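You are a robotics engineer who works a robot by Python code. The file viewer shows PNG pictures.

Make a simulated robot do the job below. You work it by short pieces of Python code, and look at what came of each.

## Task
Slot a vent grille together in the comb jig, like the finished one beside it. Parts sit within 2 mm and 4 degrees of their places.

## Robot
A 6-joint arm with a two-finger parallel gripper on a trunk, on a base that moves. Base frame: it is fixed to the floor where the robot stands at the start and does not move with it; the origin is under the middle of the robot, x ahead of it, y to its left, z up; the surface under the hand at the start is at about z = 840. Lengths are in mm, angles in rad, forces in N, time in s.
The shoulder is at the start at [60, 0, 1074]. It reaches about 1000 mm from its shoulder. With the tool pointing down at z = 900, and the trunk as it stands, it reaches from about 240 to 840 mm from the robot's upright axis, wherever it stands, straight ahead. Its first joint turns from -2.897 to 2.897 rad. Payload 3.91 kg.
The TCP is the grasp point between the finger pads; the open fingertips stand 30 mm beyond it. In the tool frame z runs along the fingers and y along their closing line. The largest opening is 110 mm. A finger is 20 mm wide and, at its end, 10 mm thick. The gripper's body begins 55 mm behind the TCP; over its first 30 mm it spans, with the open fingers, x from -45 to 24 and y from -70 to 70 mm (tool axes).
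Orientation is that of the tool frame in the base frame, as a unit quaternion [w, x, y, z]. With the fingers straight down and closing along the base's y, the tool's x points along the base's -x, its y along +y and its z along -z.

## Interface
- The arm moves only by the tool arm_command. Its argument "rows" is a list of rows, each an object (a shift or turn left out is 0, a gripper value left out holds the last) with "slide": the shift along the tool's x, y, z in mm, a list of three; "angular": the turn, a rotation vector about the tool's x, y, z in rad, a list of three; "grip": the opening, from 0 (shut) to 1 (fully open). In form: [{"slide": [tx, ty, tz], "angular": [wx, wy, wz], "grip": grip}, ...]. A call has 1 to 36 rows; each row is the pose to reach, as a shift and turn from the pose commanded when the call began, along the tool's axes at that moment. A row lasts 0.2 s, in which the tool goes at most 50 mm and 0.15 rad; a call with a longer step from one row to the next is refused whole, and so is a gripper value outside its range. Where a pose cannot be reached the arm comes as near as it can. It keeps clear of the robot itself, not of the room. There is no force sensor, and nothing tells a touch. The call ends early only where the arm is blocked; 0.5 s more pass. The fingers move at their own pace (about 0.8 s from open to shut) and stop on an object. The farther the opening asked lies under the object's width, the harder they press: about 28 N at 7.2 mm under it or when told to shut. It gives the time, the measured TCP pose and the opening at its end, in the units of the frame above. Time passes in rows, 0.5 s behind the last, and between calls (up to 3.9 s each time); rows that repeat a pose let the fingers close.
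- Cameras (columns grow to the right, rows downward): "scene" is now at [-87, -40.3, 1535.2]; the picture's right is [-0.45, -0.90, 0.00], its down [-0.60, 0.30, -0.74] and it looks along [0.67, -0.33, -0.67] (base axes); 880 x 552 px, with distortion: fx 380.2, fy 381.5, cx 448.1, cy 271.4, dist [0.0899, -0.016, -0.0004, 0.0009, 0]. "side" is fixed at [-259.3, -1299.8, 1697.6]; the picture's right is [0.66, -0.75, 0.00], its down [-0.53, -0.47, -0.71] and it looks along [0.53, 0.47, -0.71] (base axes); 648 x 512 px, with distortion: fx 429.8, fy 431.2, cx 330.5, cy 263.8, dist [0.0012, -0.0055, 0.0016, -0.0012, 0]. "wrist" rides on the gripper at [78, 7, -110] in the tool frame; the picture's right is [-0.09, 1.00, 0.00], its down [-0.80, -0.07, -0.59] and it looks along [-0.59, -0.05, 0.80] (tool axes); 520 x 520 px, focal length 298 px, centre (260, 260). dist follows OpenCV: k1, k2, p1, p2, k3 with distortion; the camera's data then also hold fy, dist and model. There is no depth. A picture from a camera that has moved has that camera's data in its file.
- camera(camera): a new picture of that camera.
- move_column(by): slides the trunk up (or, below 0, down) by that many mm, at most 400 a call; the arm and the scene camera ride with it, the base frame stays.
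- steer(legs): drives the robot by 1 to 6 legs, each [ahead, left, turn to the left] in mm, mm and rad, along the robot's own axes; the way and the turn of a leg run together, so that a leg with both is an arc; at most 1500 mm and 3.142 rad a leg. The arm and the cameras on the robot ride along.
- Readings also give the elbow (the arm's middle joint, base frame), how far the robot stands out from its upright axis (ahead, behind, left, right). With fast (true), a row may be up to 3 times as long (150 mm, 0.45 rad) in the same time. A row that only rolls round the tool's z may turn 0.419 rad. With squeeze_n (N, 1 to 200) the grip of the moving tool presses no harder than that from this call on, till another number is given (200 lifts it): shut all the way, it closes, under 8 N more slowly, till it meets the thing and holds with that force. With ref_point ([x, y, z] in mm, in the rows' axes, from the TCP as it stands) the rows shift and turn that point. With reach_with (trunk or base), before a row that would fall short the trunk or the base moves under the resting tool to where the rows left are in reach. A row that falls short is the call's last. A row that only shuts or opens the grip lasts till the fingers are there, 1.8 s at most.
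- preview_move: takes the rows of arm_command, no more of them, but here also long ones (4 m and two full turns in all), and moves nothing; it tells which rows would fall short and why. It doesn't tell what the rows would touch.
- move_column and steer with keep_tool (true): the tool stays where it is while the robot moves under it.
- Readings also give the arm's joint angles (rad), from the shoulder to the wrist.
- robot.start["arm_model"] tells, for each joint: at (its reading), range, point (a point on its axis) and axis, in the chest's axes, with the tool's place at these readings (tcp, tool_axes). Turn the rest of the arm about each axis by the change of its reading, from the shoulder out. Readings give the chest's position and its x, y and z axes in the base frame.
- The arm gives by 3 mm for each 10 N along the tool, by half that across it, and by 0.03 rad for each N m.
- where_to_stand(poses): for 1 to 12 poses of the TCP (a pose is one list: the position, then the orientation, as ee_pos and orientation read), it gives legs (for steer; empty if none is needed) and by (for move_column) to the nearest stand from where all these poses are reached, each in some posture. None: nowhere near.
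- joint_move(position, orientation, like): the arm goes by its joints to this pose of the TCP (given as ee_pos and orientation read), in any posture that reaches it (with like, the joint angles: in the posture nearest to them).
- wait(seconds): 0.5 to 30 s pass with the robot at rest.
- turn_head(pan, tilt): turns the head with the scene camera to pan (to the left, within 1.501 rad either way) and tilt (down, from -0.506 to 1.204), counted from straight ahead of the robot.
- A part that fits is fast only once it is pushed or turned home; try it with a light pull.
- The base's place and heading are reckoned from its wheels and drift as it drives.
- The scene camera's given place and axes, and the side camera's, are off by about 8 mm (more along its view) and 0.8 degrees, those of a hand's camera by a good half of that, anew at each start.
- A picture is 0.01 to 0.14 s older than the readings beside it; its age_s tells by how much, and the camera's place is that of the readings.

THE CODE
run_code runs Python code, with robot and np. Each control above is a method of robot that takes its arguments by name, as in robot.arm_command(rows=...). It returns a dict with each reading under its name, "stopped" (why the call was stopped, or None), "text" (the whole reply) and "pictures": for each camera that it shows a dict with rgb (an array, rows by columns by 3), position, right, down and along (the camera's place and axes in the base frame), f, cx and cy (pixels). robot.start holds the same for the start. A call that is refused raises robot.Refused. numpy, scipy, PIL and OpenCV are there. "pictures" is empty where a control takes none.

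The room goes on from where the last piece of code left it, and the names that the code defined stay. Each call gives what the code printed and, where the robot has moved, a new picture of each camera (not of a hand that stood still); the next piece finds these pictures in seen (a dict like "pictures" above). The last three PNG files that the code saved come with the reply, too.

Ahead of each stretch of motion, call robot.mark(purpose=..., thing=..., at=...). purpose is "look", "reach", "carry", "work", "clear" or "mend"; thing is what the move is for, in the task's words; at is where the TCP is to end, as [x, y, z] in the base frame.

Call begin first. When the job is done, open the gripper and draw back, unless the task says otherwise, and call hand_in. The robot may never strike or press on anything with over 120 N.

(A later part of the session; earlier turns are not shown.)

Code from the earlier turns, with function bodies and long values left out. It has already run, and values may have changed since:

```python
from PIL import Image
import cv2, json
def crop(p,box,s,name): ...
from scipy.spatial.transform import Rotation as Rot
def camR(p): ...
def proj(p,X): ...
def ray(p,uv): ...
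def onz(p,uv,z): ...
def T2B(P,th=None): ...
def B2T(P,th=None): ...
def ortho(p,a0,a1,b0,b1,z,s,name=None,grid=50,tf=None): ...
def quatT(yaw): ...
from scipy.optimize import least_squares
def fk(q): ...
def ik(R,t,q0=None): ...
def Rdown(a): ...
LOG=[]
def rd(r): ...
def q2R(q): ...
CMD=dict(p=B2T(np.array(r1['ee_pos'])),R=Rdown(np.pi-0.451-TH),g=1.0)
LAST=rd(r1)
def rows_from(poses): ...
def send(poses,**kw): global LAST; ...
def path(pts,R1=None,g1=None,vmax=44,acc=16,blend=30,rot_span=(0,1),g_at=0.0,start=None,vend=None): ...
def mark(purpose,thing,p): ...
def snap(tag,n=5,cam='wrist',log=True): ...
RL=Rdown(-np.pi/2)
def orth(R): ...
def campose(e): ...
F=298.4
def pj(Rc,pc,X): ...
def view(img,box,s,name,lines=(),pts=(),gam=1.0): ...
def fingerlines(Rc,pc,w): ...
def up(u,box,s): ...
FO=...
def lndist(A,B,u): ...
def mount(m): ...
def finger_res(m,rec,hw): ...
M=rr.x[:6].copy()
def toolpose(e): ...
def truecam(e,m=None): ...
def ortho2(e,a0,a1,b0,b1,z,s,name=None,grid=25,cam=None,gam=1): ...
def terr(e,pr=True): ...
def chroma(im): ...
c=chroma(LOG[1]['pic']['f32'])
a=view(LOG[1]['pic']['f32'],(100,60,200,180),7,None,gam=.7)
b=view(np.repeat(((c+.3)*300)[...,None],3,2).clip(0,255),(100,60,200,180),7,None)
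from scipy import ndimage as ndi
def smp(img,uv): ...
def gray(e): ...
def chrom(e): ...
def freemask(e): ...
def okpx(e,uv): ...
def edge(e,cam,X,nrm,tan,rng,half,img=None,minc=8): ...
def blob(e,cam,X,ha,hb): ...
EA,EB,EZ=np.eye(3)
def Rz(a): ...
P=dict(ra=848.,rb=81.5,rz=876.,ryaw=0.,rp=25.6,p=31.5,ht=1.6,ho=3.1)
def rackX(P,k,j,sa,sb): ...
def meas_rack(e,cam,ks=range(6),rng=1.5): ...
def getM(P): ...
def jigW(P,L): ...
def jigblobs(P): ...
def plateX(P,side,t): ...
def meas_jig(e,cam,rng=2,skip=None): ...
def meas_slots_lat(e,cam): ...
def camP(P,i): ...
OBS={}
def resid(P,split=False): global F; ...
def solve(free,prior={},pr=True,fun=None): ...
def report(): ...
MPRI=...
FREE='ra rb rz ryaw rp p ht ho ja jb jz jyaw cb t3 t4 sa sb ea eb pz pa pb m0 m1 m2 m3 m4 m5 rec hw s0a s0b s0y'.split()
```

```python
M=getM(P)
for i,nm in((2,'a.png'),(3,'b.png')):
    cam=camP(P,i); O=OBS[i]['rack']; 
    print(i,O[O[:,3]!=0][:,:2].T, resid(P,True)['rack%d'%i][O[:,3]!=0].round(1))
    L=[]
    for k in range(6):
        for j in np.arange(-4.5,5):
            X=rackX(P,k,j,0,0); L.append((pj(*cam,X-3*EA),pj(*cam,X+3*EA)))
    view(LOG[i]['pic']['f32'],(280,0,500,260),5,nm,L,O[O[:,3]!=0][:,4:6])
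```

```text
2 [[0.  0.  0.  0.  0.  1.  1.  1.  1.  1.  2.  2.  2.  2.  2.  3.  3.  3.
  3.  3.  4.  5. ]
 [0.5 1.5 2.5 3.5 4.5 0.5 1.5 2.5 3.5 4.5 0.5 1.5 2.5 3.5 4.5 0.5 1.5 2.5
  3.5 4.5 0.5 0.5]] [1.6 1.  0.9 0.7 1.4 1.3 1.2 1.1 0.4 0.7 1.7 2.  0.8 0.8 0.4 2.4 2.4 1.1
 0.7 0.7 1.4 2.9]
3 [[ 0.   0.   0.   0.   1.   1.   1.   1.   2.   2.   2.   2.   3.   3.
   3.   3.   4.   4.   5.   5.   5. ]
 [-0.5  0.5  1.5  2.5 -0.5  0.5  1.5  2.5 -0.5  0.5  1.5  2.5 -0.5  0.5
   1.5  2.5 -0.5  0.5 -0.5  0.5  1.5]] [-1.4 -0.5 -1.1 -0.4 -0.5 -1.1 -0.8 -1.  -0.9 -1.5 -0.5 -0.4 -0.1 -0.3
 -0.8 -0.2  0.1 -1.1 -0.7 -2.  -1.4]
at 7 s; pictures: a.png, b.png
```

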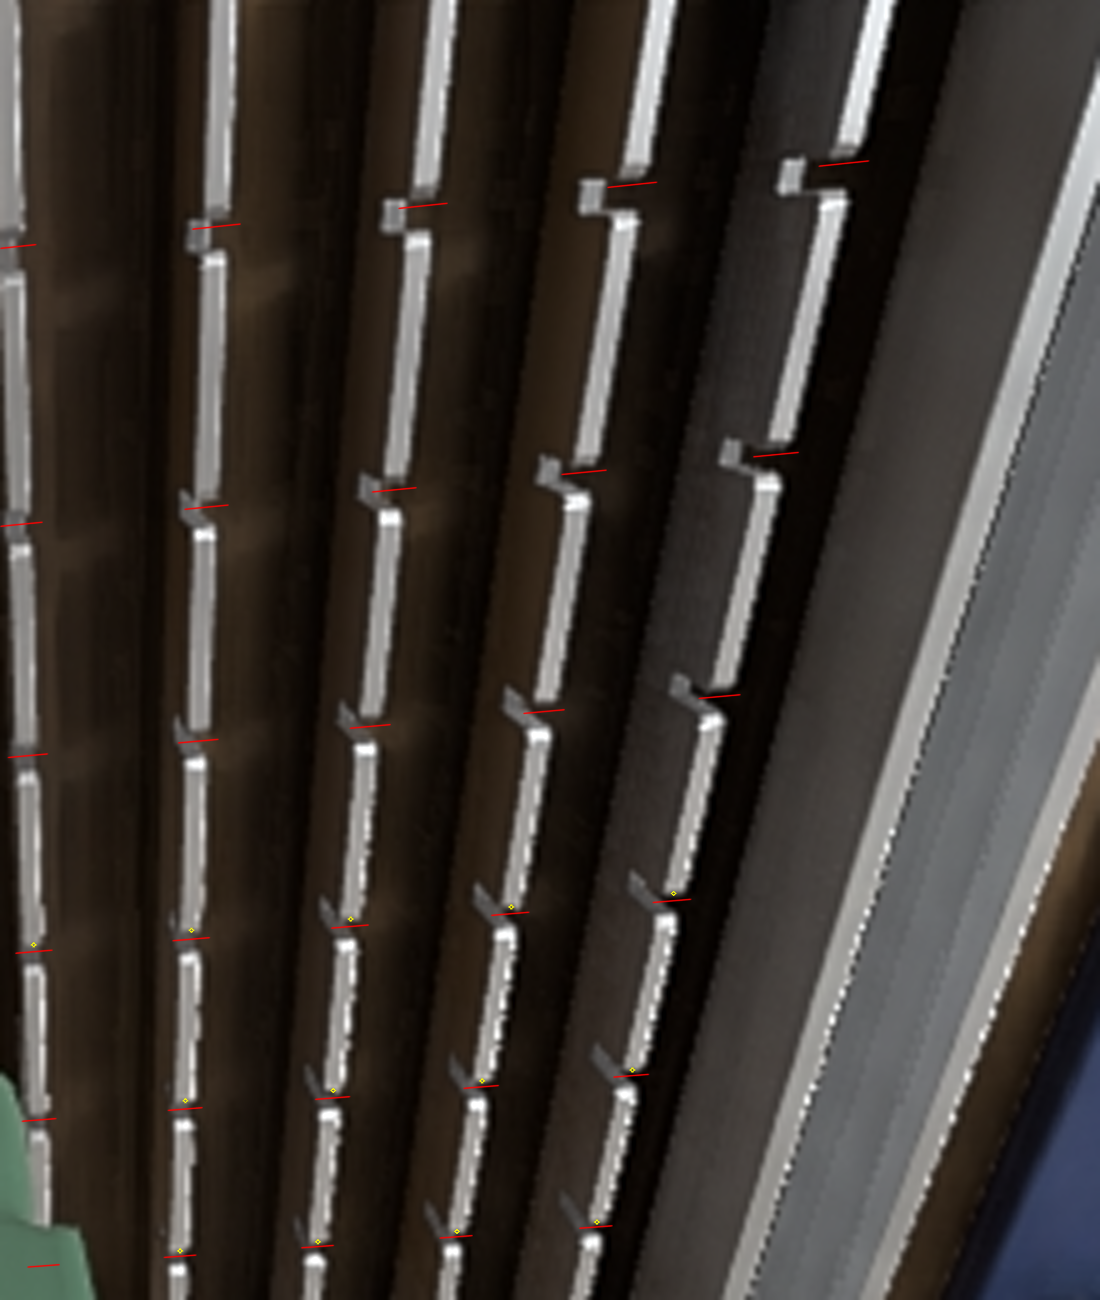

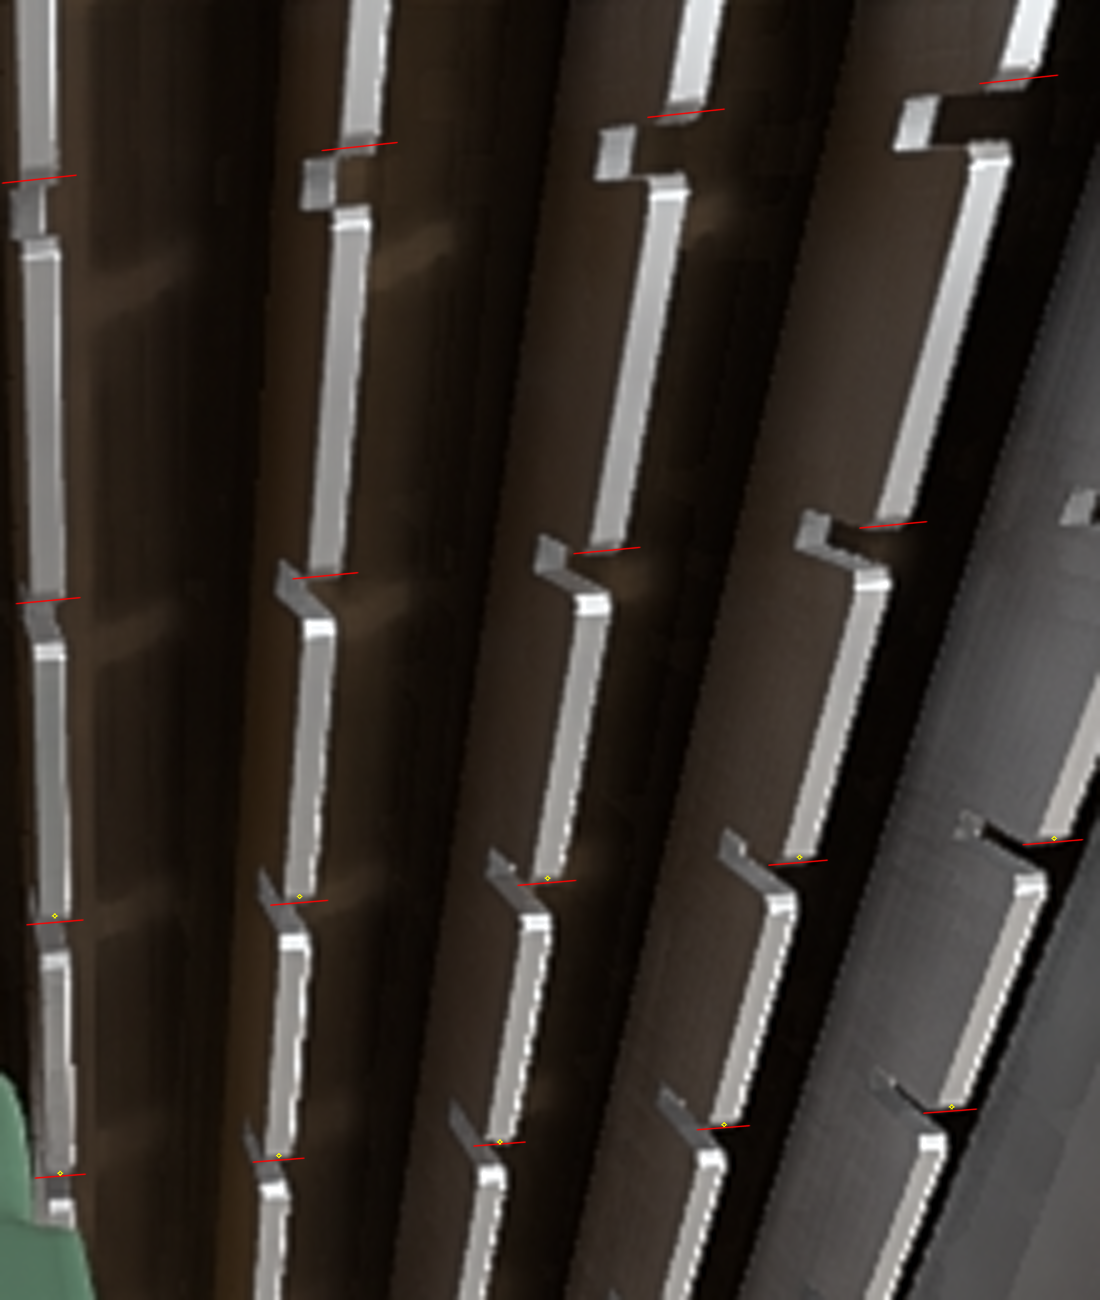

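```python
def meas_slots_vert(e,cam,ks=range(6),rng=4):
    O=[]
    for k in ks:
        for j in np.arange(-4.5,5):
            X=rackX(P,k,j,0,0); ang=np.degrees(np.arctan2(X[1]-cam[1][1],cam[1][2]-X[2]))
            if abs(ang)>5: continue
            ms=[edge(e,cam,X+sb*2.3*EB,-sb*EB,EA,rng,.5) for sb in(-1,1)]
            if all(ms): O.append((k,j,0,0,*(ms[0][0]+ms[1][0])/2,*ms[0][1])); print(k,j,round(ang,1),np.round([ms[0][2],ms[1][2]],2),end=' | ')
    print()
    return np.array(O).reshape(-1,8)
for i in(2,3): OBS[i]['rack']=np.r_[OBS[i]['rack'],meas_slots_vert(LOG[i],camP(P,i))]
solve(FREE,MPRI); report()
FO_all=FO; FO=FO_all[:1]
solve([k for k in FREE if k not in('rec','hw')],MPRI); report()
FO=FO_all
```

```text
0 -2.5 1.6 [ 0.32 -0.28] | 1 -2.5 1.6 [ 1.69 -0.26] | 2 -2.5 1.6 [ 0.24 -0.3 ] | 3 -2.5 1.5 [ 0.18 -0.3 ] | 4 -2.5 1.5 [ 0.32 -0.78] | 5 -2.5 1.5 [ 0.27 -1.02] | 
3 -2.5 -0.1 [ 2.84 -1.61] | 4 -2.5 -0.1 [ 1.5  -1.73] | 5 -2.5 -0.2 [ 2.81 -1.6 ] | 
ra 848.18±0.15, rb 81.65±0.13, rz 875.29±0.30, ryaw -1.40±1.03, rp 25.69±0.03, p 31.64±0.03, ht 1.67±0.02, ho 1.73±0.17, ja 613.53±0.26, jb 82.08±0.29, jz 864.52±2.29, jyaw -2.19±1.21, cb 126.06±0.71, t3 95.50±0.54, t4 122.69±0.66, sa 112.98±0.61, sb 185.09±1.04, ea 63.60±0.38, eb 167.43±0.98, pz 855.45±2.25, pa 139.33±0.67, pb 202.12±1.09, m0 0.98±0.18, m1 7.39±0.10, m2 9.94±0.28, m3 -3.79±0.53, m4 2.43±0.43, m5 -2.07±0.90, rec 1.03±0.10, hw 9.81±0.08, s0a -2.64±1.44, s0b 8.62±1.12, s0y -7.71±1.74
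{'fing': (20, 0.39), 'blob0': (14, 0.17), 'plate0': (24, 0.16), 'rack1': (168, 0.2), 'blob1': (26, 0.14), 'plate1': (36, 0.13), 'rack2': (106, 0.37), 'rack3': (73, 0.69)}
ra 848.47±0.83, rb 81.44±0.15, rz 874.41±2.10, ryaw 1.17±6.44, rp 25.68±0.04, p 31.67±0.04, ht 1.67±0.02, ho 1.93±0.18, ja 613.53±0.69, jb 81.29±1.56, jz 864.08±2.80, jyaw 0.36±6.43, cb 125.93±0.72, t3 95.51±0.54, t4 122.69±0.67, sa 113.00±0.61, sb 184.89±1.05, ea 63.65±0.38, eb 167.24±0.99, pz 855.17±2.73, pa 139.28±0.67, pb 201.85±1.10, m0 1.25±0.62, m1 7.12±1.40, m2 10.83±1.98, m3 -4.78±0.74, m4 3.02±3.56, m5 -4.47±5.24, s0a -1.81±2.21, s0b 9.68±2.60, s0y -7.74±1.75
{'fing': (2, 0.48), 'blob0': (14, 0.19), 'plate0': (24, 0.16), 'rack1': (168, 0.2), 'blob1': (26, 0.15), 'plate1': (36, 0.13), 'rack2': (106, 0.38), 'rack3': (73, 0.61)}
at 7 s; pictures: none, as the robot has not moved
```

```python
def vkeys(i): return ['v%d_%d'%(i,j) for j in range(6)]
def addview(i,sig=(.4,1.,.3,1.5,1.5,2.5)):
    for k,s in zip(vkeys(i),sig): P.setdefault(k,0.); MPRI[k]=(0,s)
for i in(1,2,3): addview(i)
VF=vkeys(1)+vkeys(2)+vkeys(3)
for it in range(2):
    solve(FREE+VF,MPRI,False)
    for i in(1,2,3):
        cam=camP(P,i); o=OBS[i]; o['rack']=meas_rack(LOG[i],cam,rng=1.)
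        o['rack']=np.r_[o['rack'],meas_slots_lat(LOG[i],cam) if i==1 else meas_slots_vert(LOG[i],cam,rng=1.5)]
solve(FREE+VF,MPRI); report()
```

```text
0 -2.5 1.6 [-0.31  0.35] | 1 -2.5 1.6 [1.06 0.34] | 2 -2.5 1.6 [-0.36  0.3 ] | 3 -2.5 1.5 [-0.4   0.28] | 4 -2.5 1.5 [-0.24 -0.22] | 5 -2.5 1.5 [-0.27 -0.48] | 
1 -2.5 0.6 [-0.39  0.3 ] | 2 -2.5 0.5 [-0.42  0.28] | 3 -2.5 0.5 [0.94 0.26] | 4 -2.5 0.5 [-0.4   0.15] | 5 -2.5 0.4 [-0.34  0.27] | 
0 -2.5 1.6 [-0.21  0.24] | 1 -2.5 1.6 [1.17 0.24] | 2 -2.5 1.6 [-0.27  0.2 ] | 3 -2.5 1.5 [-0.31  0.19] | 4 -2.5 1.5 [-0.15 -0.31] | 5 -2.5 1.5 [-0.19 -0.57] | 
1 -2.5 0.5 [-0.08 -0.01] | 2 -2.5 0.4 [-0.11 -0.03] | 3 -2.5 0.4 [ 1.25 -0.04] | 4 -2.5 0.3 [-0.09 -0.16] | 5 -2.5 0.3 [-0.02 -0.05] | 
ra 847.64±0.31, rb 82.27±0.64, rz 874.56±0.53, ryaw -3.98±2.08, rp 25.77±0.05, p 31.72±0.05, ht 1.67±0.02, ho 2.02±0.15, ja 613.18±0.45, jb 82.64±0.85, jz 862.28±2.32, jyaw -2.48±2.19, cb 126.74±0.73, t3 95.80±0.55, t4 123.03±0.67, sa 113.27±0.62, sb 186.08±1.08, ea 63.68±0.38, eb 168.38±1.02, pz 852.80±2.30, pa 139.87±0.69, pb 203.32±1.14, m0 0.45±0.24, m1 7.29±0.21, m2 9.93±0.38, m3 -0.84±1.13, m4 3.38±1.45, m5 0.07±1.25, rec 0.88±0.12, hw 9.76±0.08, s0a -2.79±1.58, s0b 7.18±1.51, s0y -6.08±2.27, v1_0 -0.01±0.38, v1_1 -0.09±0.77, v1_2 0.08±0.28, v1_3 -0.79±1.23, v1_4 -0.37±1.15, v1_5 1.35±1.52, v2_0 0.02±0.30, v2_1 0.70±0.65, v2_2 -0.10±0.24, v2_3 0.00±1.21, v2_4 -0.96±1.27, v2_5 -0.38±1.52, v3_0 -0.01±0.29, v3_1 -0.54±0.64, v3_2 0.03±0.25, v3_3 -0.74±1.21, v3_4 -0.41±1.20, v3_5 -0.92±1.53
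{'fing': (20, 0.25), 'blob0': (14, 0.14), 'plate0': (24, 0.14), 'rack1': (169, 0.17), 'blob1': (26, 0.12), 'plate1': (36, 0.12), 'rack2': (106, 0.2), 'rack3': (77, 0.29)}
at 7 s; pictures: none, as the robot has not moved
```

```python
M=getM(P)
def truetool(i):
    Rc,pc=camP(P,i); Rm,pm=mount(getM(P)); Rt=Rc@Rm.T; return Rt,pc-Rt@pm
def cmd_for(pd,Rd,i=None,tt=None):
    e=LOG[-1 if i is None else i]; Rt,pt=tt or truetool(len(LOG)-1 if i is None else i)
    return np.array(pd)-(pt-e['cmd']['p']), (Rt@e['cmd']['R'].T).T@Rd
print(truetool(3)[1])
pd=rackX(P,5,0,0,0)+[0,0,13]; Rd=Rz(P['ryaw']/1000)@RL
pc_,Rc_=cmd_for(pd,Rd); print(pd,pc_)
mark('reach','long slat 1',pc_)
ps=path([pc_],Rc_,acc=10); ps.append((pc_,Rc_,0.0))
r=send(ps)
e=snap('grip L1'); terr(e)
view(e['pic']['f32'],(150,0,400,340),3.5,'a.png');
```

```text
[975.8716807   79.97690307 925.55895828]
[976.51008854  81.75293577 887.56350479] [978.63840784  83.2760327  887.00454651]
t 8.5 cmd [978.6  83.3 887. ] err [-0.8 -2.2  0.2] rot [0. 4. 1.] grip 2.1 stopped None
grip L1 tool [976.5   81.71 888.31] - cmd [-2.14 -1.56  1.3 ] rot [4.  6.4 0.5]
at 9 s; pictures: scene, wrist, side, a.png
```

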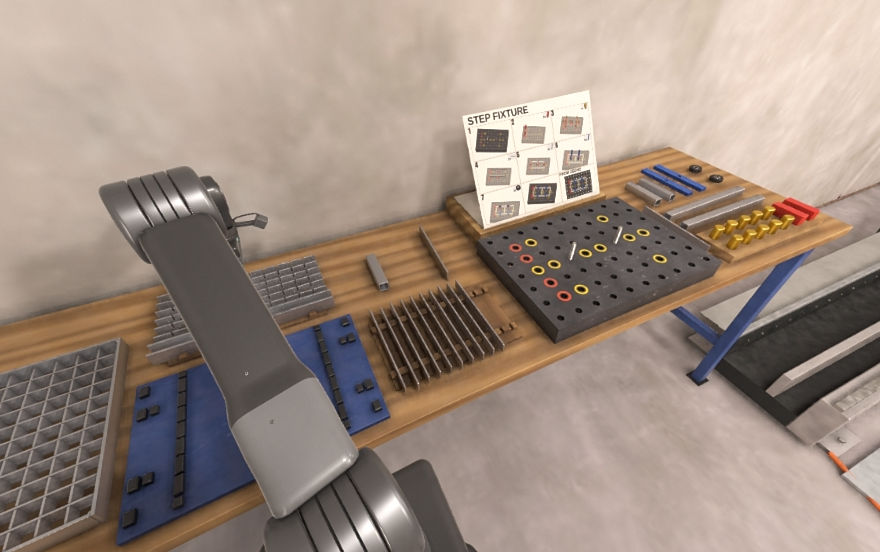

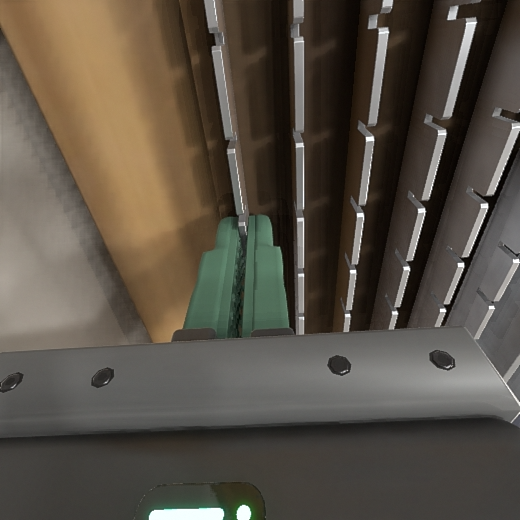

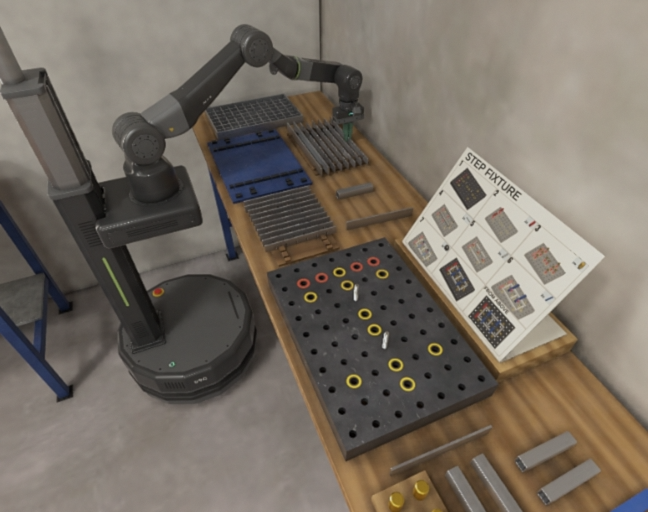

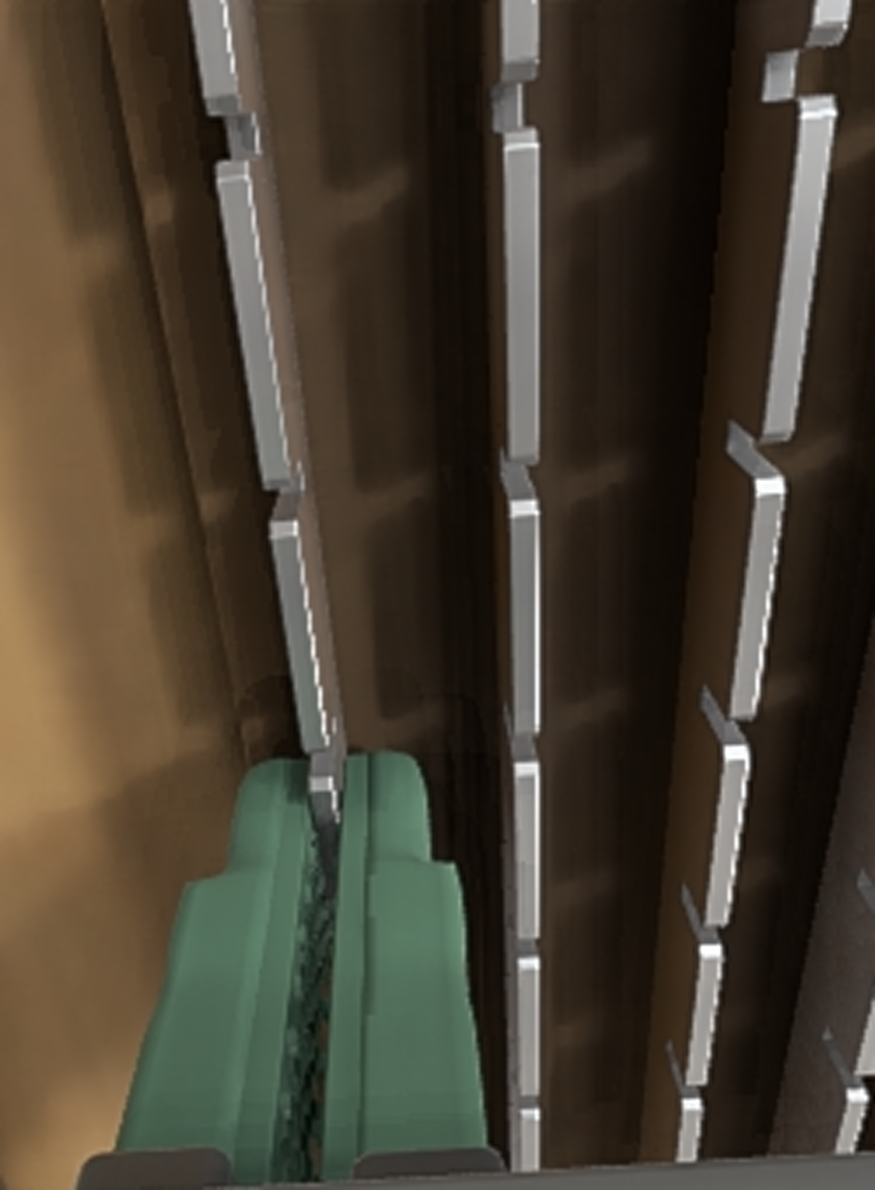

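```python
def fit_rack_view(i,ks,pr=True,rngs=(2,1)):
    addview(i)
    for rng in rngs:
        cam=camP(P,i); O=np.r_[meas_rack(LOG[i],cam,ks,rng),meas_slots_vert(LOG[i],cam,ks,rng+.5)]
        OBS[i]={'rack':O}; keep=dict(OBS); OBS.clear(); OBS[i]=keep[i]
        solve(vkeys(i),MPRI,pr and rng==rngs[-1]); OBS.update(keep)
def meas_slots_vert(e,cam,ks=range(6),rng=4):
    O=[]
    for k in ks:
        for j in np.arange(-4.5,5):
            X=rackX(P,k,j,0,0); ang=np.degrees(np.arctan2(X[1]-cam[1][1],cam[1][2]-X[2]))
            if abs(ang)>5: continue
            ms=[edge(e,cam,X+sb*2.3*EB,-sb*EB,EA,rng,.5) for sb in(-1,1)]
            if all(ms) and abs(ms[0][2]+ms[1][2])<.7: O.append((k,j,0,0,*(ms[0][0]+ms[1][0])/2,*ms[0][1]))
    return np.array(O).reshape(-1,8)
fit_rack_view(4,range(5))
VF+=vkeys(4); solve(FREE+VF,MPRI); report(); M=getM(P)
def held_long(e,H0,pr=True,draw=None):
    """pose of the held long slat in the tool frame: centre of its top edge x,y,z, yaw, pitch (mrad)"""
    cam=mount(getM(P)); H=np.array(H0,float); EX,EY=np.eye(3)[:2]
    def X(H,s,l): return np.stack([H[0]+s,H[1]+l+s*H[3]/1000,H[2]+s*H[4]/1000+0*l],-1)
    for rng in(2,1):
        O=[]
        for s in [24,30,36,40,56,62,68,72,85]:
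            for sl in(-1,1):
                m=edge(e,cam,X(H,np.array(s+H[0]*0.),np.array(sl*P['ht'])),sl*EY,EX,rng*.7,2.5)
                if m: O.append((s,sl*P['ht'],*m[0],*m[1]))
        for j in(.5,1.5):
            s=j*P['p']+P['ho']; m=edge(e,cam,X(H,np.array(s),np.array(0.)),-EX,EY,rng,.6)
            if m: O.append((s,0,*m[0],*m[1]))
        s=2.5*P['p']; ms=[edge(e,cam,X(H,np.array(s+sb*2.3),np.array(0.)),-sb*EX,EY,rng,.5) for sb in(-1,1)]
        if all(ms): O.append((s,0,*(ms[0][0]+ms[1][0])/2,*ms[0][1]))
        O=np.array(O)
        f=lambda H:np.r_[((pj(*cam,X(H,O[:,0],O[:,1]))-O[:,2:4])*O[:,4:6]).sum(1)/.4,(H-H0)/[2,.5,.7,10,4]]
        rr=least_squares(f,H,loss='soft_l1'); H=rr.x
    if pr: print('held',H.round(2),'n',len(O),'res',(rr.fun[:-5]*.4).round(1))
    if draw: view(e['pic']['f32'],(170,0,310,250),5,draw,[(pj(*cam,X(H,np.array(10.),np.array(l))),pj(*cam,X(H,np.array(95.),np.array(l)))) for l in(-1.5,1.5)],O[:,2:4])
    return H
def rack_in_tool(i,k):
    Rt,pt=truetool(i); c=Rt.T@(rackX(P,k,0,0,0)-pt); d=Rt.T@(-Rz(P['ryaw']/1000)@EB)
    return np.r_[c,1000*d[1]/d[0],1000*d[2]/d[0]]
H0=rack_in_tool(4,5); print(H0.round(2)); H=held_long(LOG[4],H0,draw='a.png')
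```

```text
v4_0 0.01±0.06, v4_1 1.23±0.14, v4_2 0.40±0.16, v4_3 0.11±1.24, v4_4 -0.56±1.18, v4_5 0.38±0.91
ra 847.55±0.28, rb 81.96±0.57, rz 874.14±0.46, ryaw -4.42±1.96, rp 25.81±0.04, p 31.74±0.05, ht 1.64±0.02, ho 1.94±0.14, ja 612.95±0.42, jb 82.47±0.81, jz 862.14±2.31, jyaw -3.05±2.10, cb 126.78±0.73, t3 95.83±0.55, t4 123.06±0.67, sa 113.31±0.62, sb 186.13±1.07, ea 63.71±0.38, eb 168.42±1.01, pz 852.72±2.28, pa 139.89±0.69, pb 203.35±1.13, m0 0.39±0.23, m1 7.36±0.20, m2 9.90±0.38, m3 -0.47±1.07, m4 2.76±1.38, m5 0.00±1.24, rec 0.87±0.12, hw 9.75±0.08, s0a -2.54±1.56, s0b 7.05±1.49, s0y -6.49±2.20, v1_0 -0.10±0.37, v1_1 -0.17±0.74, v1_2 0.06±0.28, v1_3 -0.63±1.21, v1_4 -0.31±1.13, v1_5 1.01±1.40, v2_0 0.01±0.26, v2_1 0.35±0.56, v2_2 -0.16±0.23, v2_3 -0.12±1.19, v2_4 -0.94±1.24, v2_5 -0.37±1.35, v3_0 0.02±0.24, v3_1 -0.92±0.54, v3_2 -0.12±0.21, v3_3 -0.77±1.19, v3_4 -0.42±1.17, v3_5 -0.96±1.37, v4_0 0.07±0.24, v4_1 0.81±0.55, v4_2 0.23±0.23, v4_3 0.02±1.28, v4_4 -0.68±1.24, v4_5 0.33±1.44
{'fing': (20, 0.27), 'rack4': (43, 0.27), 'blob0': (14, 0.14), 'plate0': (24, 0.15), 'rack1': (169, 0.18), 'blob1': (26, 0.12), 'plate1': (36, 0.12), 'rack2': (106, 0.2), 'rack3': (77, 0.28)}
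[ 1.24  0.02 14.39 -1.21 -7.58]
held [ 0.58 -0.21 17.5  -2.26 -6.17] n 20 res [-0.1 -0.1 -0.1 -0.1 -0.  -0.1 -0.  -0.   0.   0.1  0.1  0.2  0.1  0.1
  0.1  0.1  0.2  0.1  0.4  0.3]
at 9 s; pictures: a.png
```

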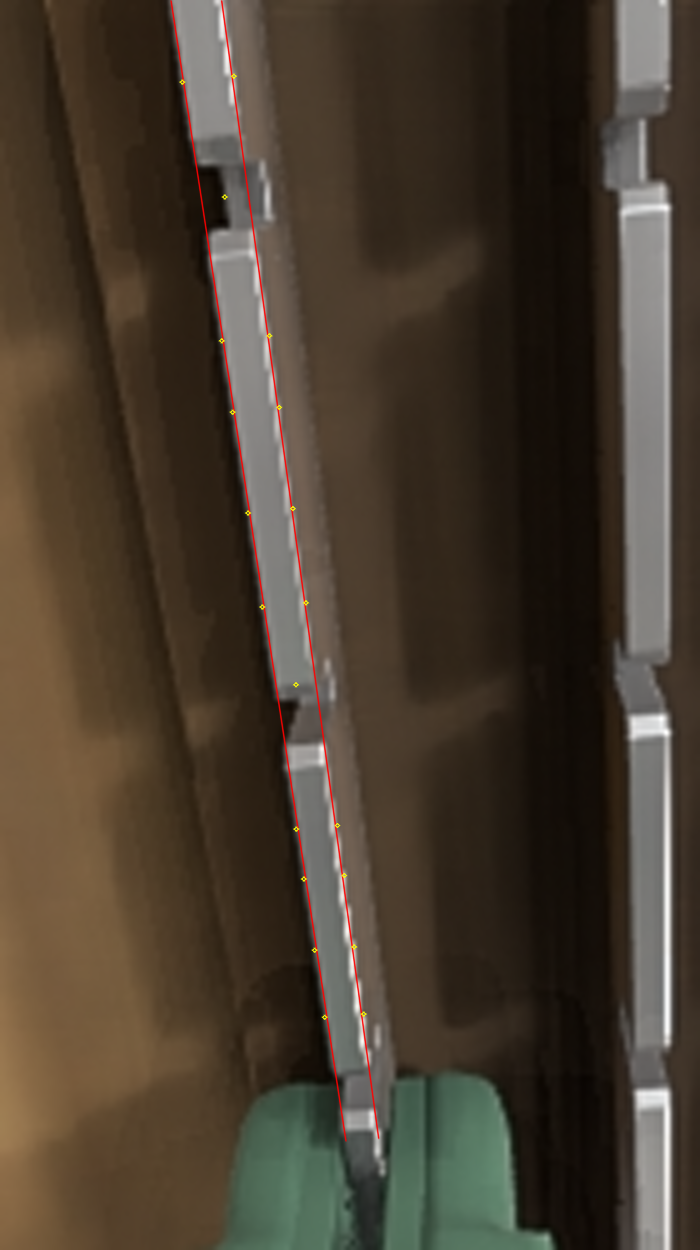

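```python
def slot_outline(cam,k,j,sw=1.8,ch=1.6,cd=1.7,dep=14):
    X=rackX(P,k,j,0,0); L=[]
    for sb in(-1,1):
        for (b,z,col) in[(sw+ch,0,(255,0,0)),(sw,-cd,(0,255,0)),(sw,-dep,(0,200,255))]:
            L.append((pj(*cam,X+[-1.5,sb*b,z]),pj(*cam,X+[1.5,sb*b,z]),col))
    return L
for i,nm,box in((4,'a.png',(335,0,520,250)),(3,'b.png',(325,0,510,250))):
    cam=camP(P,i); L=sum([slot_outline(cam,k,j) for k in range(6) for j in np.arange(-4.5,5)],[])
    view(LOG[i]['pic']['f32'],box,6.5,nm,L,gam=.8)
```

```text
at 9 s; pictures: a.png, b.png
```

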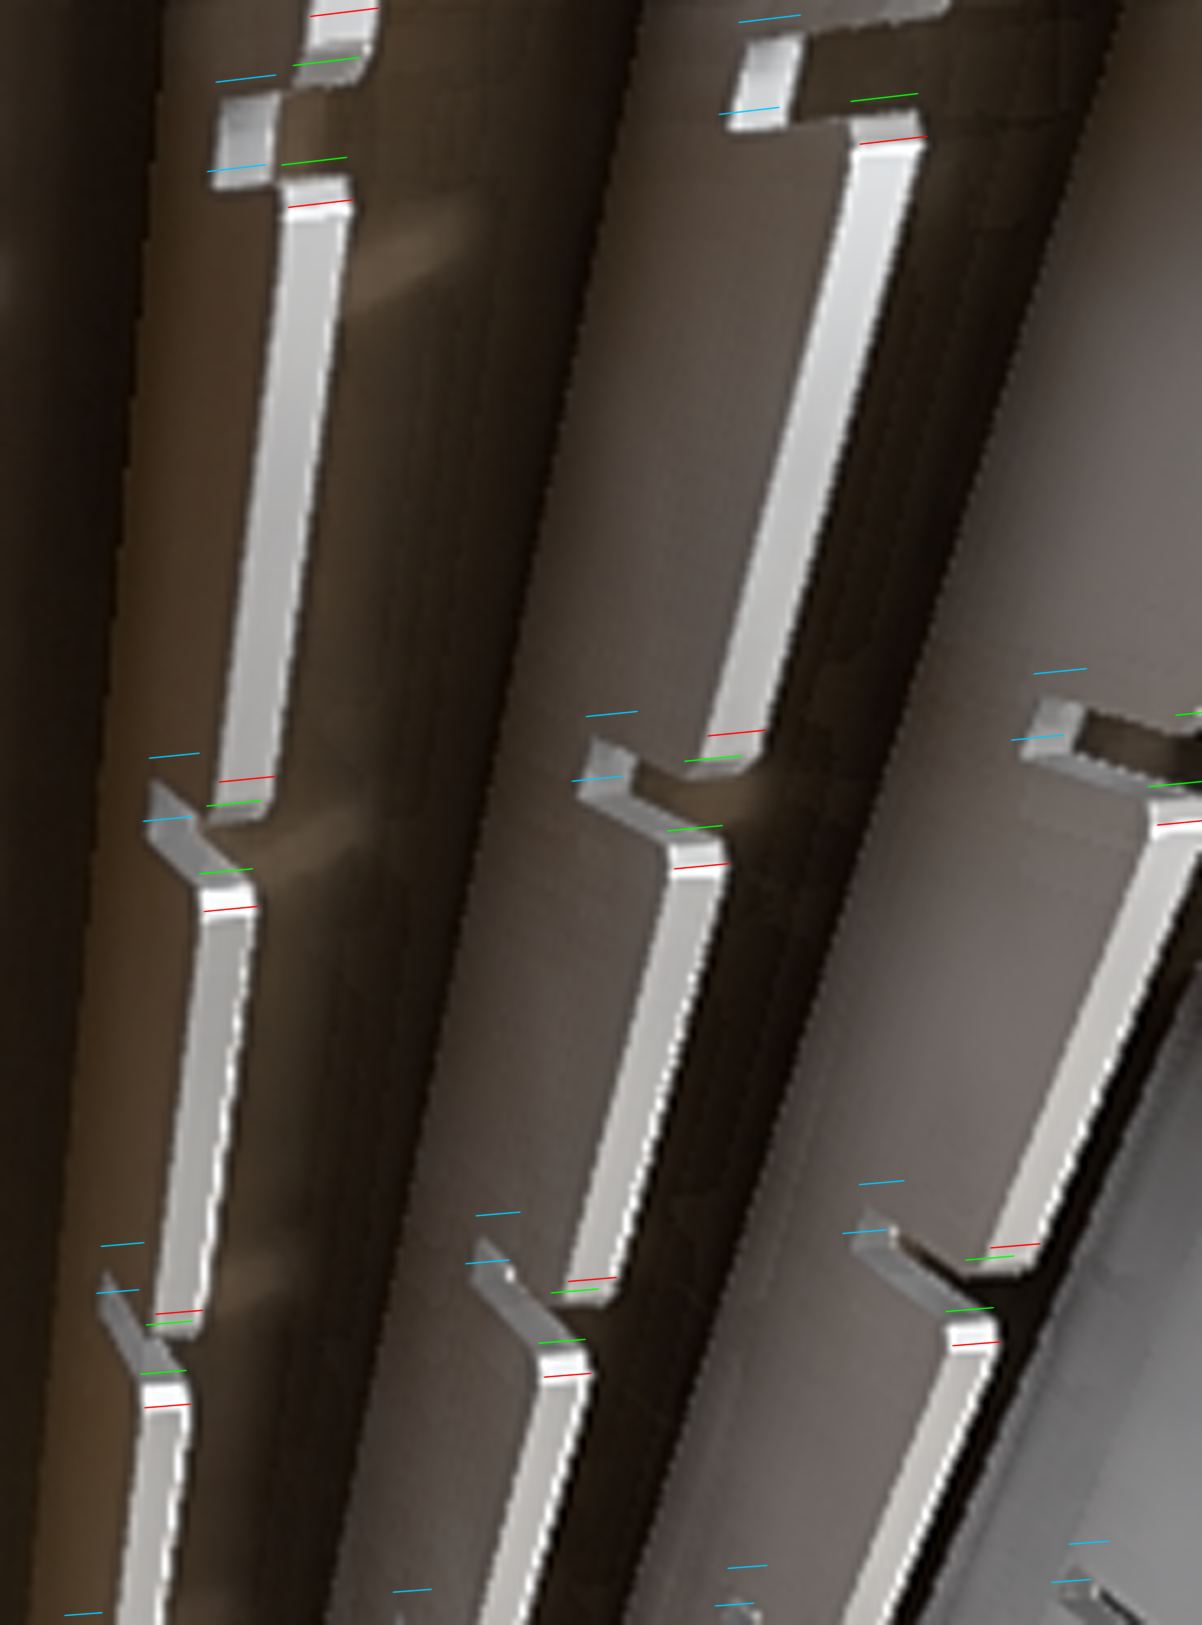

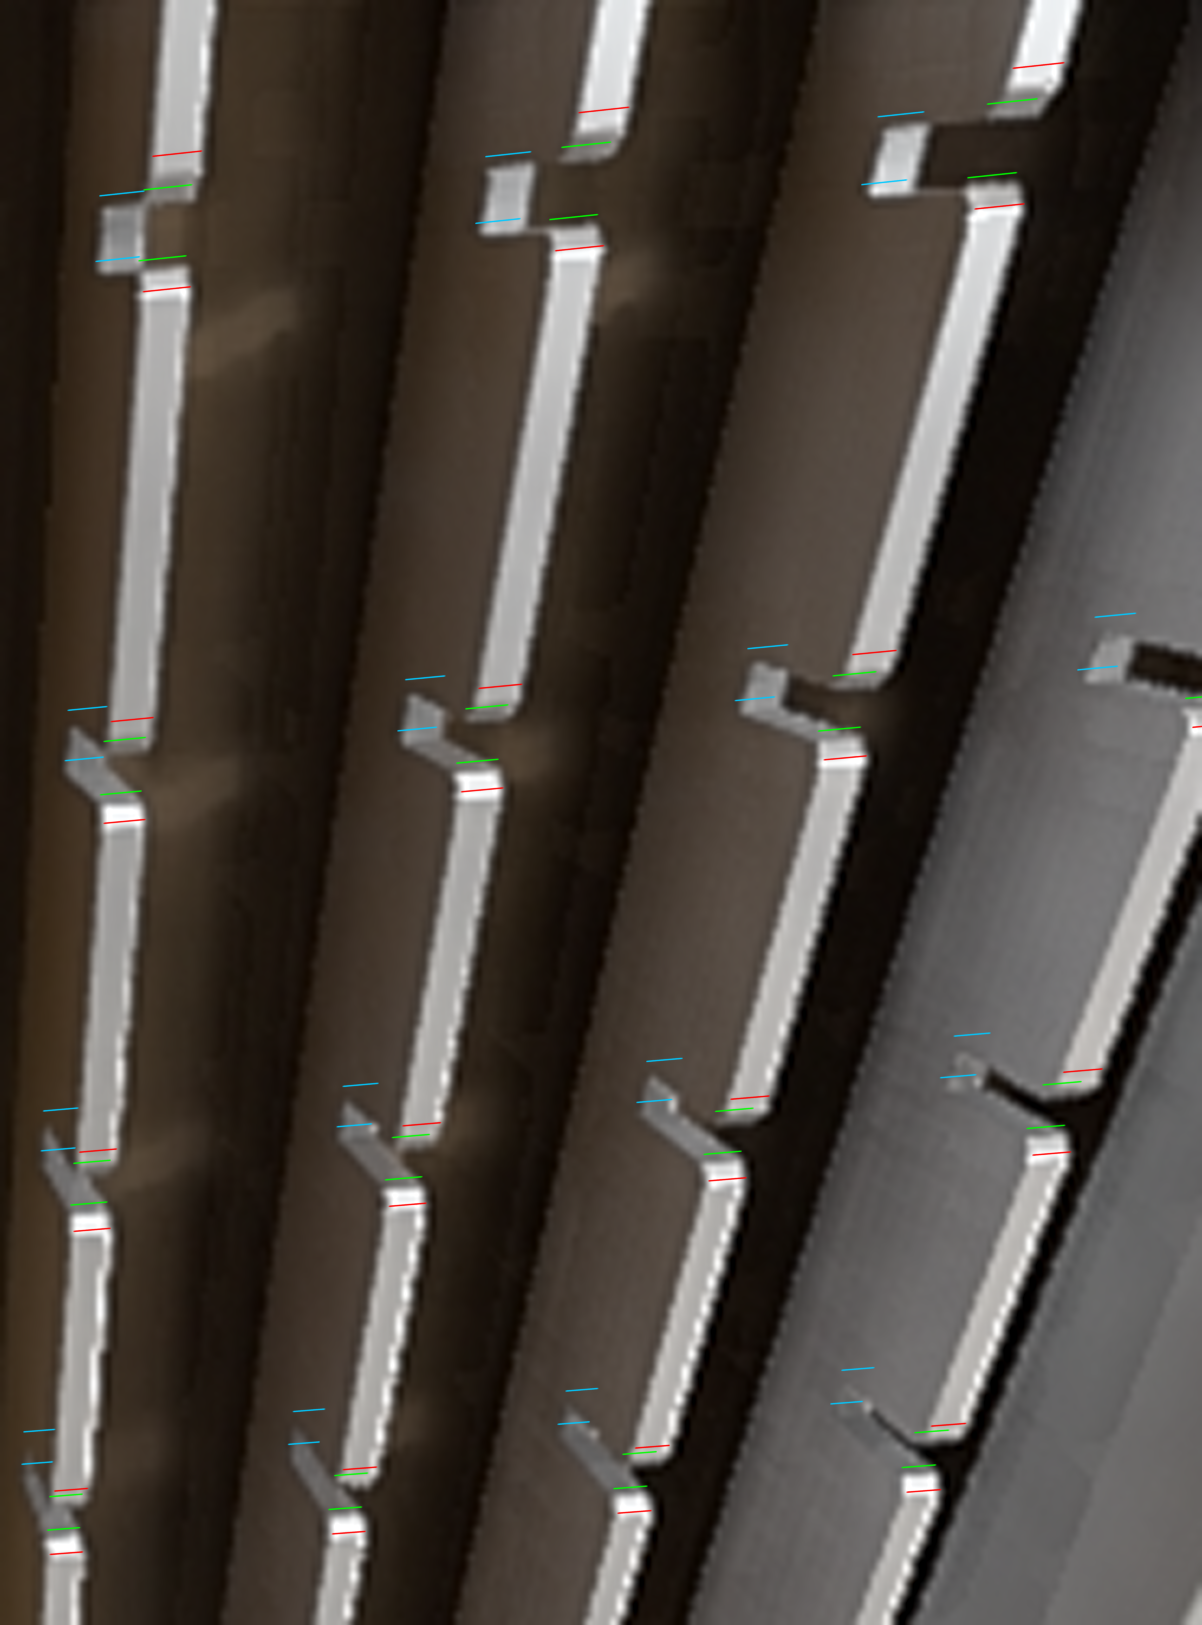

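```python
P.update(sw=1.8,cd=1.7,ho=2.7,hz=.7)
def slotoff(P,sb):   # sb: 0 plain, -1/+1 near-side silhouette, -2/+2 far-side chamfer foot
    sb=np.asarray(sb); return np.where(abs(sb)==1,P['ho'],P['sw'])*np.sign(sb), -np.where(abs(sb)==1,P['hz'],np.where(abs(sb)==2,P['cd'],0.))
def rackX(P,k,j,sa,sb):
    k,j,sa,sb=np.broadcast_arrays(*map(np.asarray,(k,j,sa,sb))); ob,oz=slotoff(P,sb)
    return np.stack([k*P['rp']+sa*P['ht'],j*P['p']+ob,oz],-1)@Rz(P['ryaw']/1000).T+[P['ra'],P['rb'],P['rz']]
def meas_rack(e,cam,ks=range(6),rng=1.5,slots=True):
    O=[]
    for k in ks:
        for j in np.arange(-5,6):
            for sa in(-1,1):
                m=edge(e,cam,rackX(P,k,j,sa,0),sa*EA,EB,rng,8)
                if m: O.append((k,j,sa,0,*m[0],*m[1]))
        for j in (np.arange(-4.5,5) if slots else []):
            X=rackX(P,k,j,0,0); ang=np.degrees(np.arctan2(X[1]-cam[1][1],cam[1][2]-X[2]))
            if ang>25:
                m=edge(e,cam,rackX(P,k,j,0,-1),EB,EA,rng+.5,.7)
                if m: O.append((k,j,0,-1,*m[0],*m[1]))
            if ang>-6:
                m=edge(e,cam,rackX(P,k,j,0,2),-EB,EA,rng+.5,.7)
                if m: O.append((k,j,0,2,*m[0],*m[1]))
    return np.array(O).reshape(-1,8)
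for it in range(3):
    for i in(2,3,4): OBS[i]['rack']=meas_rack(LOG[i],camP(P,i),range(6 if i<4 else 5),1.)
    MPRI.update(hz=(.7,.7),cd=(1.7,.5))
    solve(FREE+VF+['hz','cd'],MPRI,it==2)
report(); M=getM(P)
def held_long(e,H0,pr=True,draw=None):
    cam=mount(getM(P)); H=np.array(H0,float); EX,EY=np.eye(3)[:2]; A=np.array
    def X(H,s,l,d=0): return np.stack([H[0]+s,H[1]+l+s*H[3]/1000,H[2]+s*H[4]/1000+0*l+d],-1)
    for rng in(2,1):
        O=[]
        for s in [24,30,36,40,56,62,68,72]:
            for sl in(-1,1):
                m=edge(e,cam,X(H,A(s),A(sl*P['ht'])),sl*EY,EX,rng*.7,2.5)
                if m: O.append((s,sl*P['ht'],0,*m[0],*m[1]))
        for s,d,n in[(.5*P['p']+P['ho'],P['hz'],-EX)]+[(j*P['p']-P['sw'],P['cd'],EX) for j in(.5,1.5,2.5)]:
            m=edge(e,cam,X(H,A(s),A(0.),d),n,EY,rng,.6)
            if m: O.append((s,0,d,*m[0],*m[1]))
        O=np.array(O)
        f=lambda H:np.r_[((pj(*cam,X(H,*O[:,:3].T))-O[:,3:5])*O[:,5:7]).sum(1)/.4,(H-H0)/[2,.5,.7,10,4]]
        rr=least_squares(f,H,loss='soft_l1'); H=rr.x
    if pr: print('held',H.round(2),'n',len(O),'res',(rr.fun[:-5]*.4).round(1)[-6:])
    if draw: view(e['pic']['f32'],(170,0,310,250),5,draw,[(pj(*cam,X(H,A(10.),A(l))),pj(*cam,X(H,A(95.),A(l)))) for l in(-1.5,1.5)],O[:,3:5])
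    return H
H0=rack_in_tool(4,5); print(H0.round(2)); H=held_long(LOG[4],H0)
```

```text
ra 847.67±0.28, rb 82.48±0.57, rz 874.38±0.47, ryaw -3.56±1.94, rp 25.77±0.05, p 31.76±0.05, ht 1.64±0.02, ho 2.39±0.21, ja 613.04±0.42, jb 82.76±0.81, jz 862.09±2.31, jyaw -2.06±2.08, cb 126.82±0.73, t3 95.87±0.55, t4 123.12±0.67, sa 113.36±0.62, sb 186.19±1.07, ea 63.73±0.38, eb 168.47±1.01, pz 852.65±2.28, pa 139.96±0.69, pb 203.42±1.13, m0 0.48±0.23, m1 7.31±0.20, m2 9.92±0.37, m3 -0.99±1.00, m4 3.23±1.35, m5 -0.15±1.24, rec 0.89±0.12, hw 9.76±0.08, s0a -2.38±1.56, s0b 6.91±1.48, s0y -5.82±2.19, v1_0 -0.07±0.38, v1_1 0.09±0.74, v1_2 0.12±0.28, v1_3 -0.58±1.20, v1_4 -0.10±1.11, v1_5 1.66±1.40, v2_0 0.02±0.26, v2_1 0.32±0.55, v2_2 -0.23±0.22, v2_3 0.09±1.12, v2_4 -0.89±1.21, v2_5 -0.50±1.34, v3_0 -0.00±0.24, v3_1 -0.99±0.54, v3_2 -0.19±0.20, v3_3 -0.51±1.13, v3_4 -0.14±1.12, v3_5 -0.97±1.35, v4_0 0.05±0.24, v4_1 0.65±0.54, v4_2 0.32±0.22, v4_3 -0.04±1.22, v4_4 -0.93±1.17, v4_5 0.20±1.40, hz 0.51±0.32, cd 1.44±0.23
{'fing': (20, 0.25), 'rack4': (62, 0.51), 'blob0': (14, 0.14), 'plate0': (24, 0.14), 'rack1': (169, 0.18), 'blob1': (26, 0.12), 'plate1': (36, 0.12), 'rack2': (135, 0.21), 'rack3': (97, 0.16)}
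[ 0.44  0.06 14.25 -2.21 -7.5 ]
held [ 0.61  0.18 14.21 -2.42 -7.48] n 18 res [ 0.2  0.2  0.3  0.2  0.1 -0.1]
at 9 s; pictures: none, as the robot has not moved
```

```python
def tool_for(c,Rpart,H):
    """tool pose that puts the held part's top centre at c with part axes Rpart (like tool axes)"""
    Rh=Rot.from_rotvec([0,-H[4]/1000,H[3]/1000]).as_matrix(); Rt=Rpart@Rh.T
    return np.array(c)-Rt@H[:3],Rt
def part_pose(tt,H):
    Rt,pt=tt; Rh=Rot.from_rotvec([0,-H[4]/1000,H[3]/1000]).as_matrix(); return pt+Rt@H[:3],Rt@Rh
def RJ(R): return Rz(P['jyaw']/1000)@R
pd,Rd=tool_for(jigW(P,[-2.5*P['p'],0,960]),RJ(RL),H); print(pd)
p0=CMD['p'].copy()
mark('carry','long slat 1',pd)
ps=path([p0+[0,0,88],pd],Rd,blend=45,rot_span=(.15,1)); print(len(ps),np.array([p[0] for p in ps]).round()[:5])
r=send(ps)
e=snap('jig hi L1'); terr(e); print(LAST['joint angles'])
H1=held_long(e,H,draw='b.png')
view(e['pic']['f32'],(0,0,520,360),3,'a.png');
```

```text
[533.83002224  83.42241955 974.21709062]
14 [[979.  83. 902.]
 [979.  83. 933.]
 [960.  83. 969.]
 [919.  83. 975.]
 [876.  83. 975.]]
t 11.8 cmd [533.8  83.4 974.2] err [-1.9 -1.4  2.7] rot [-4.  2. -3.] grip 2.2 stopped None
jig hi L1 tool [531.57  82.04 976.7 ] - cmd [-2.26 -1.38  2.49] rot [-4.5  3.9  0.5]
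[-0.576, 0.356, 0.0, 2.108, 0.003, 0.675, -0.995]
held [ 0.54  0.21 14.8   1.05 -7.22] n 19 res [ 0.5  0.6  0.5  0.2  0.5 -0.1]
at 12 s; pictures: scene, wrist, side, b.png, a.png
```

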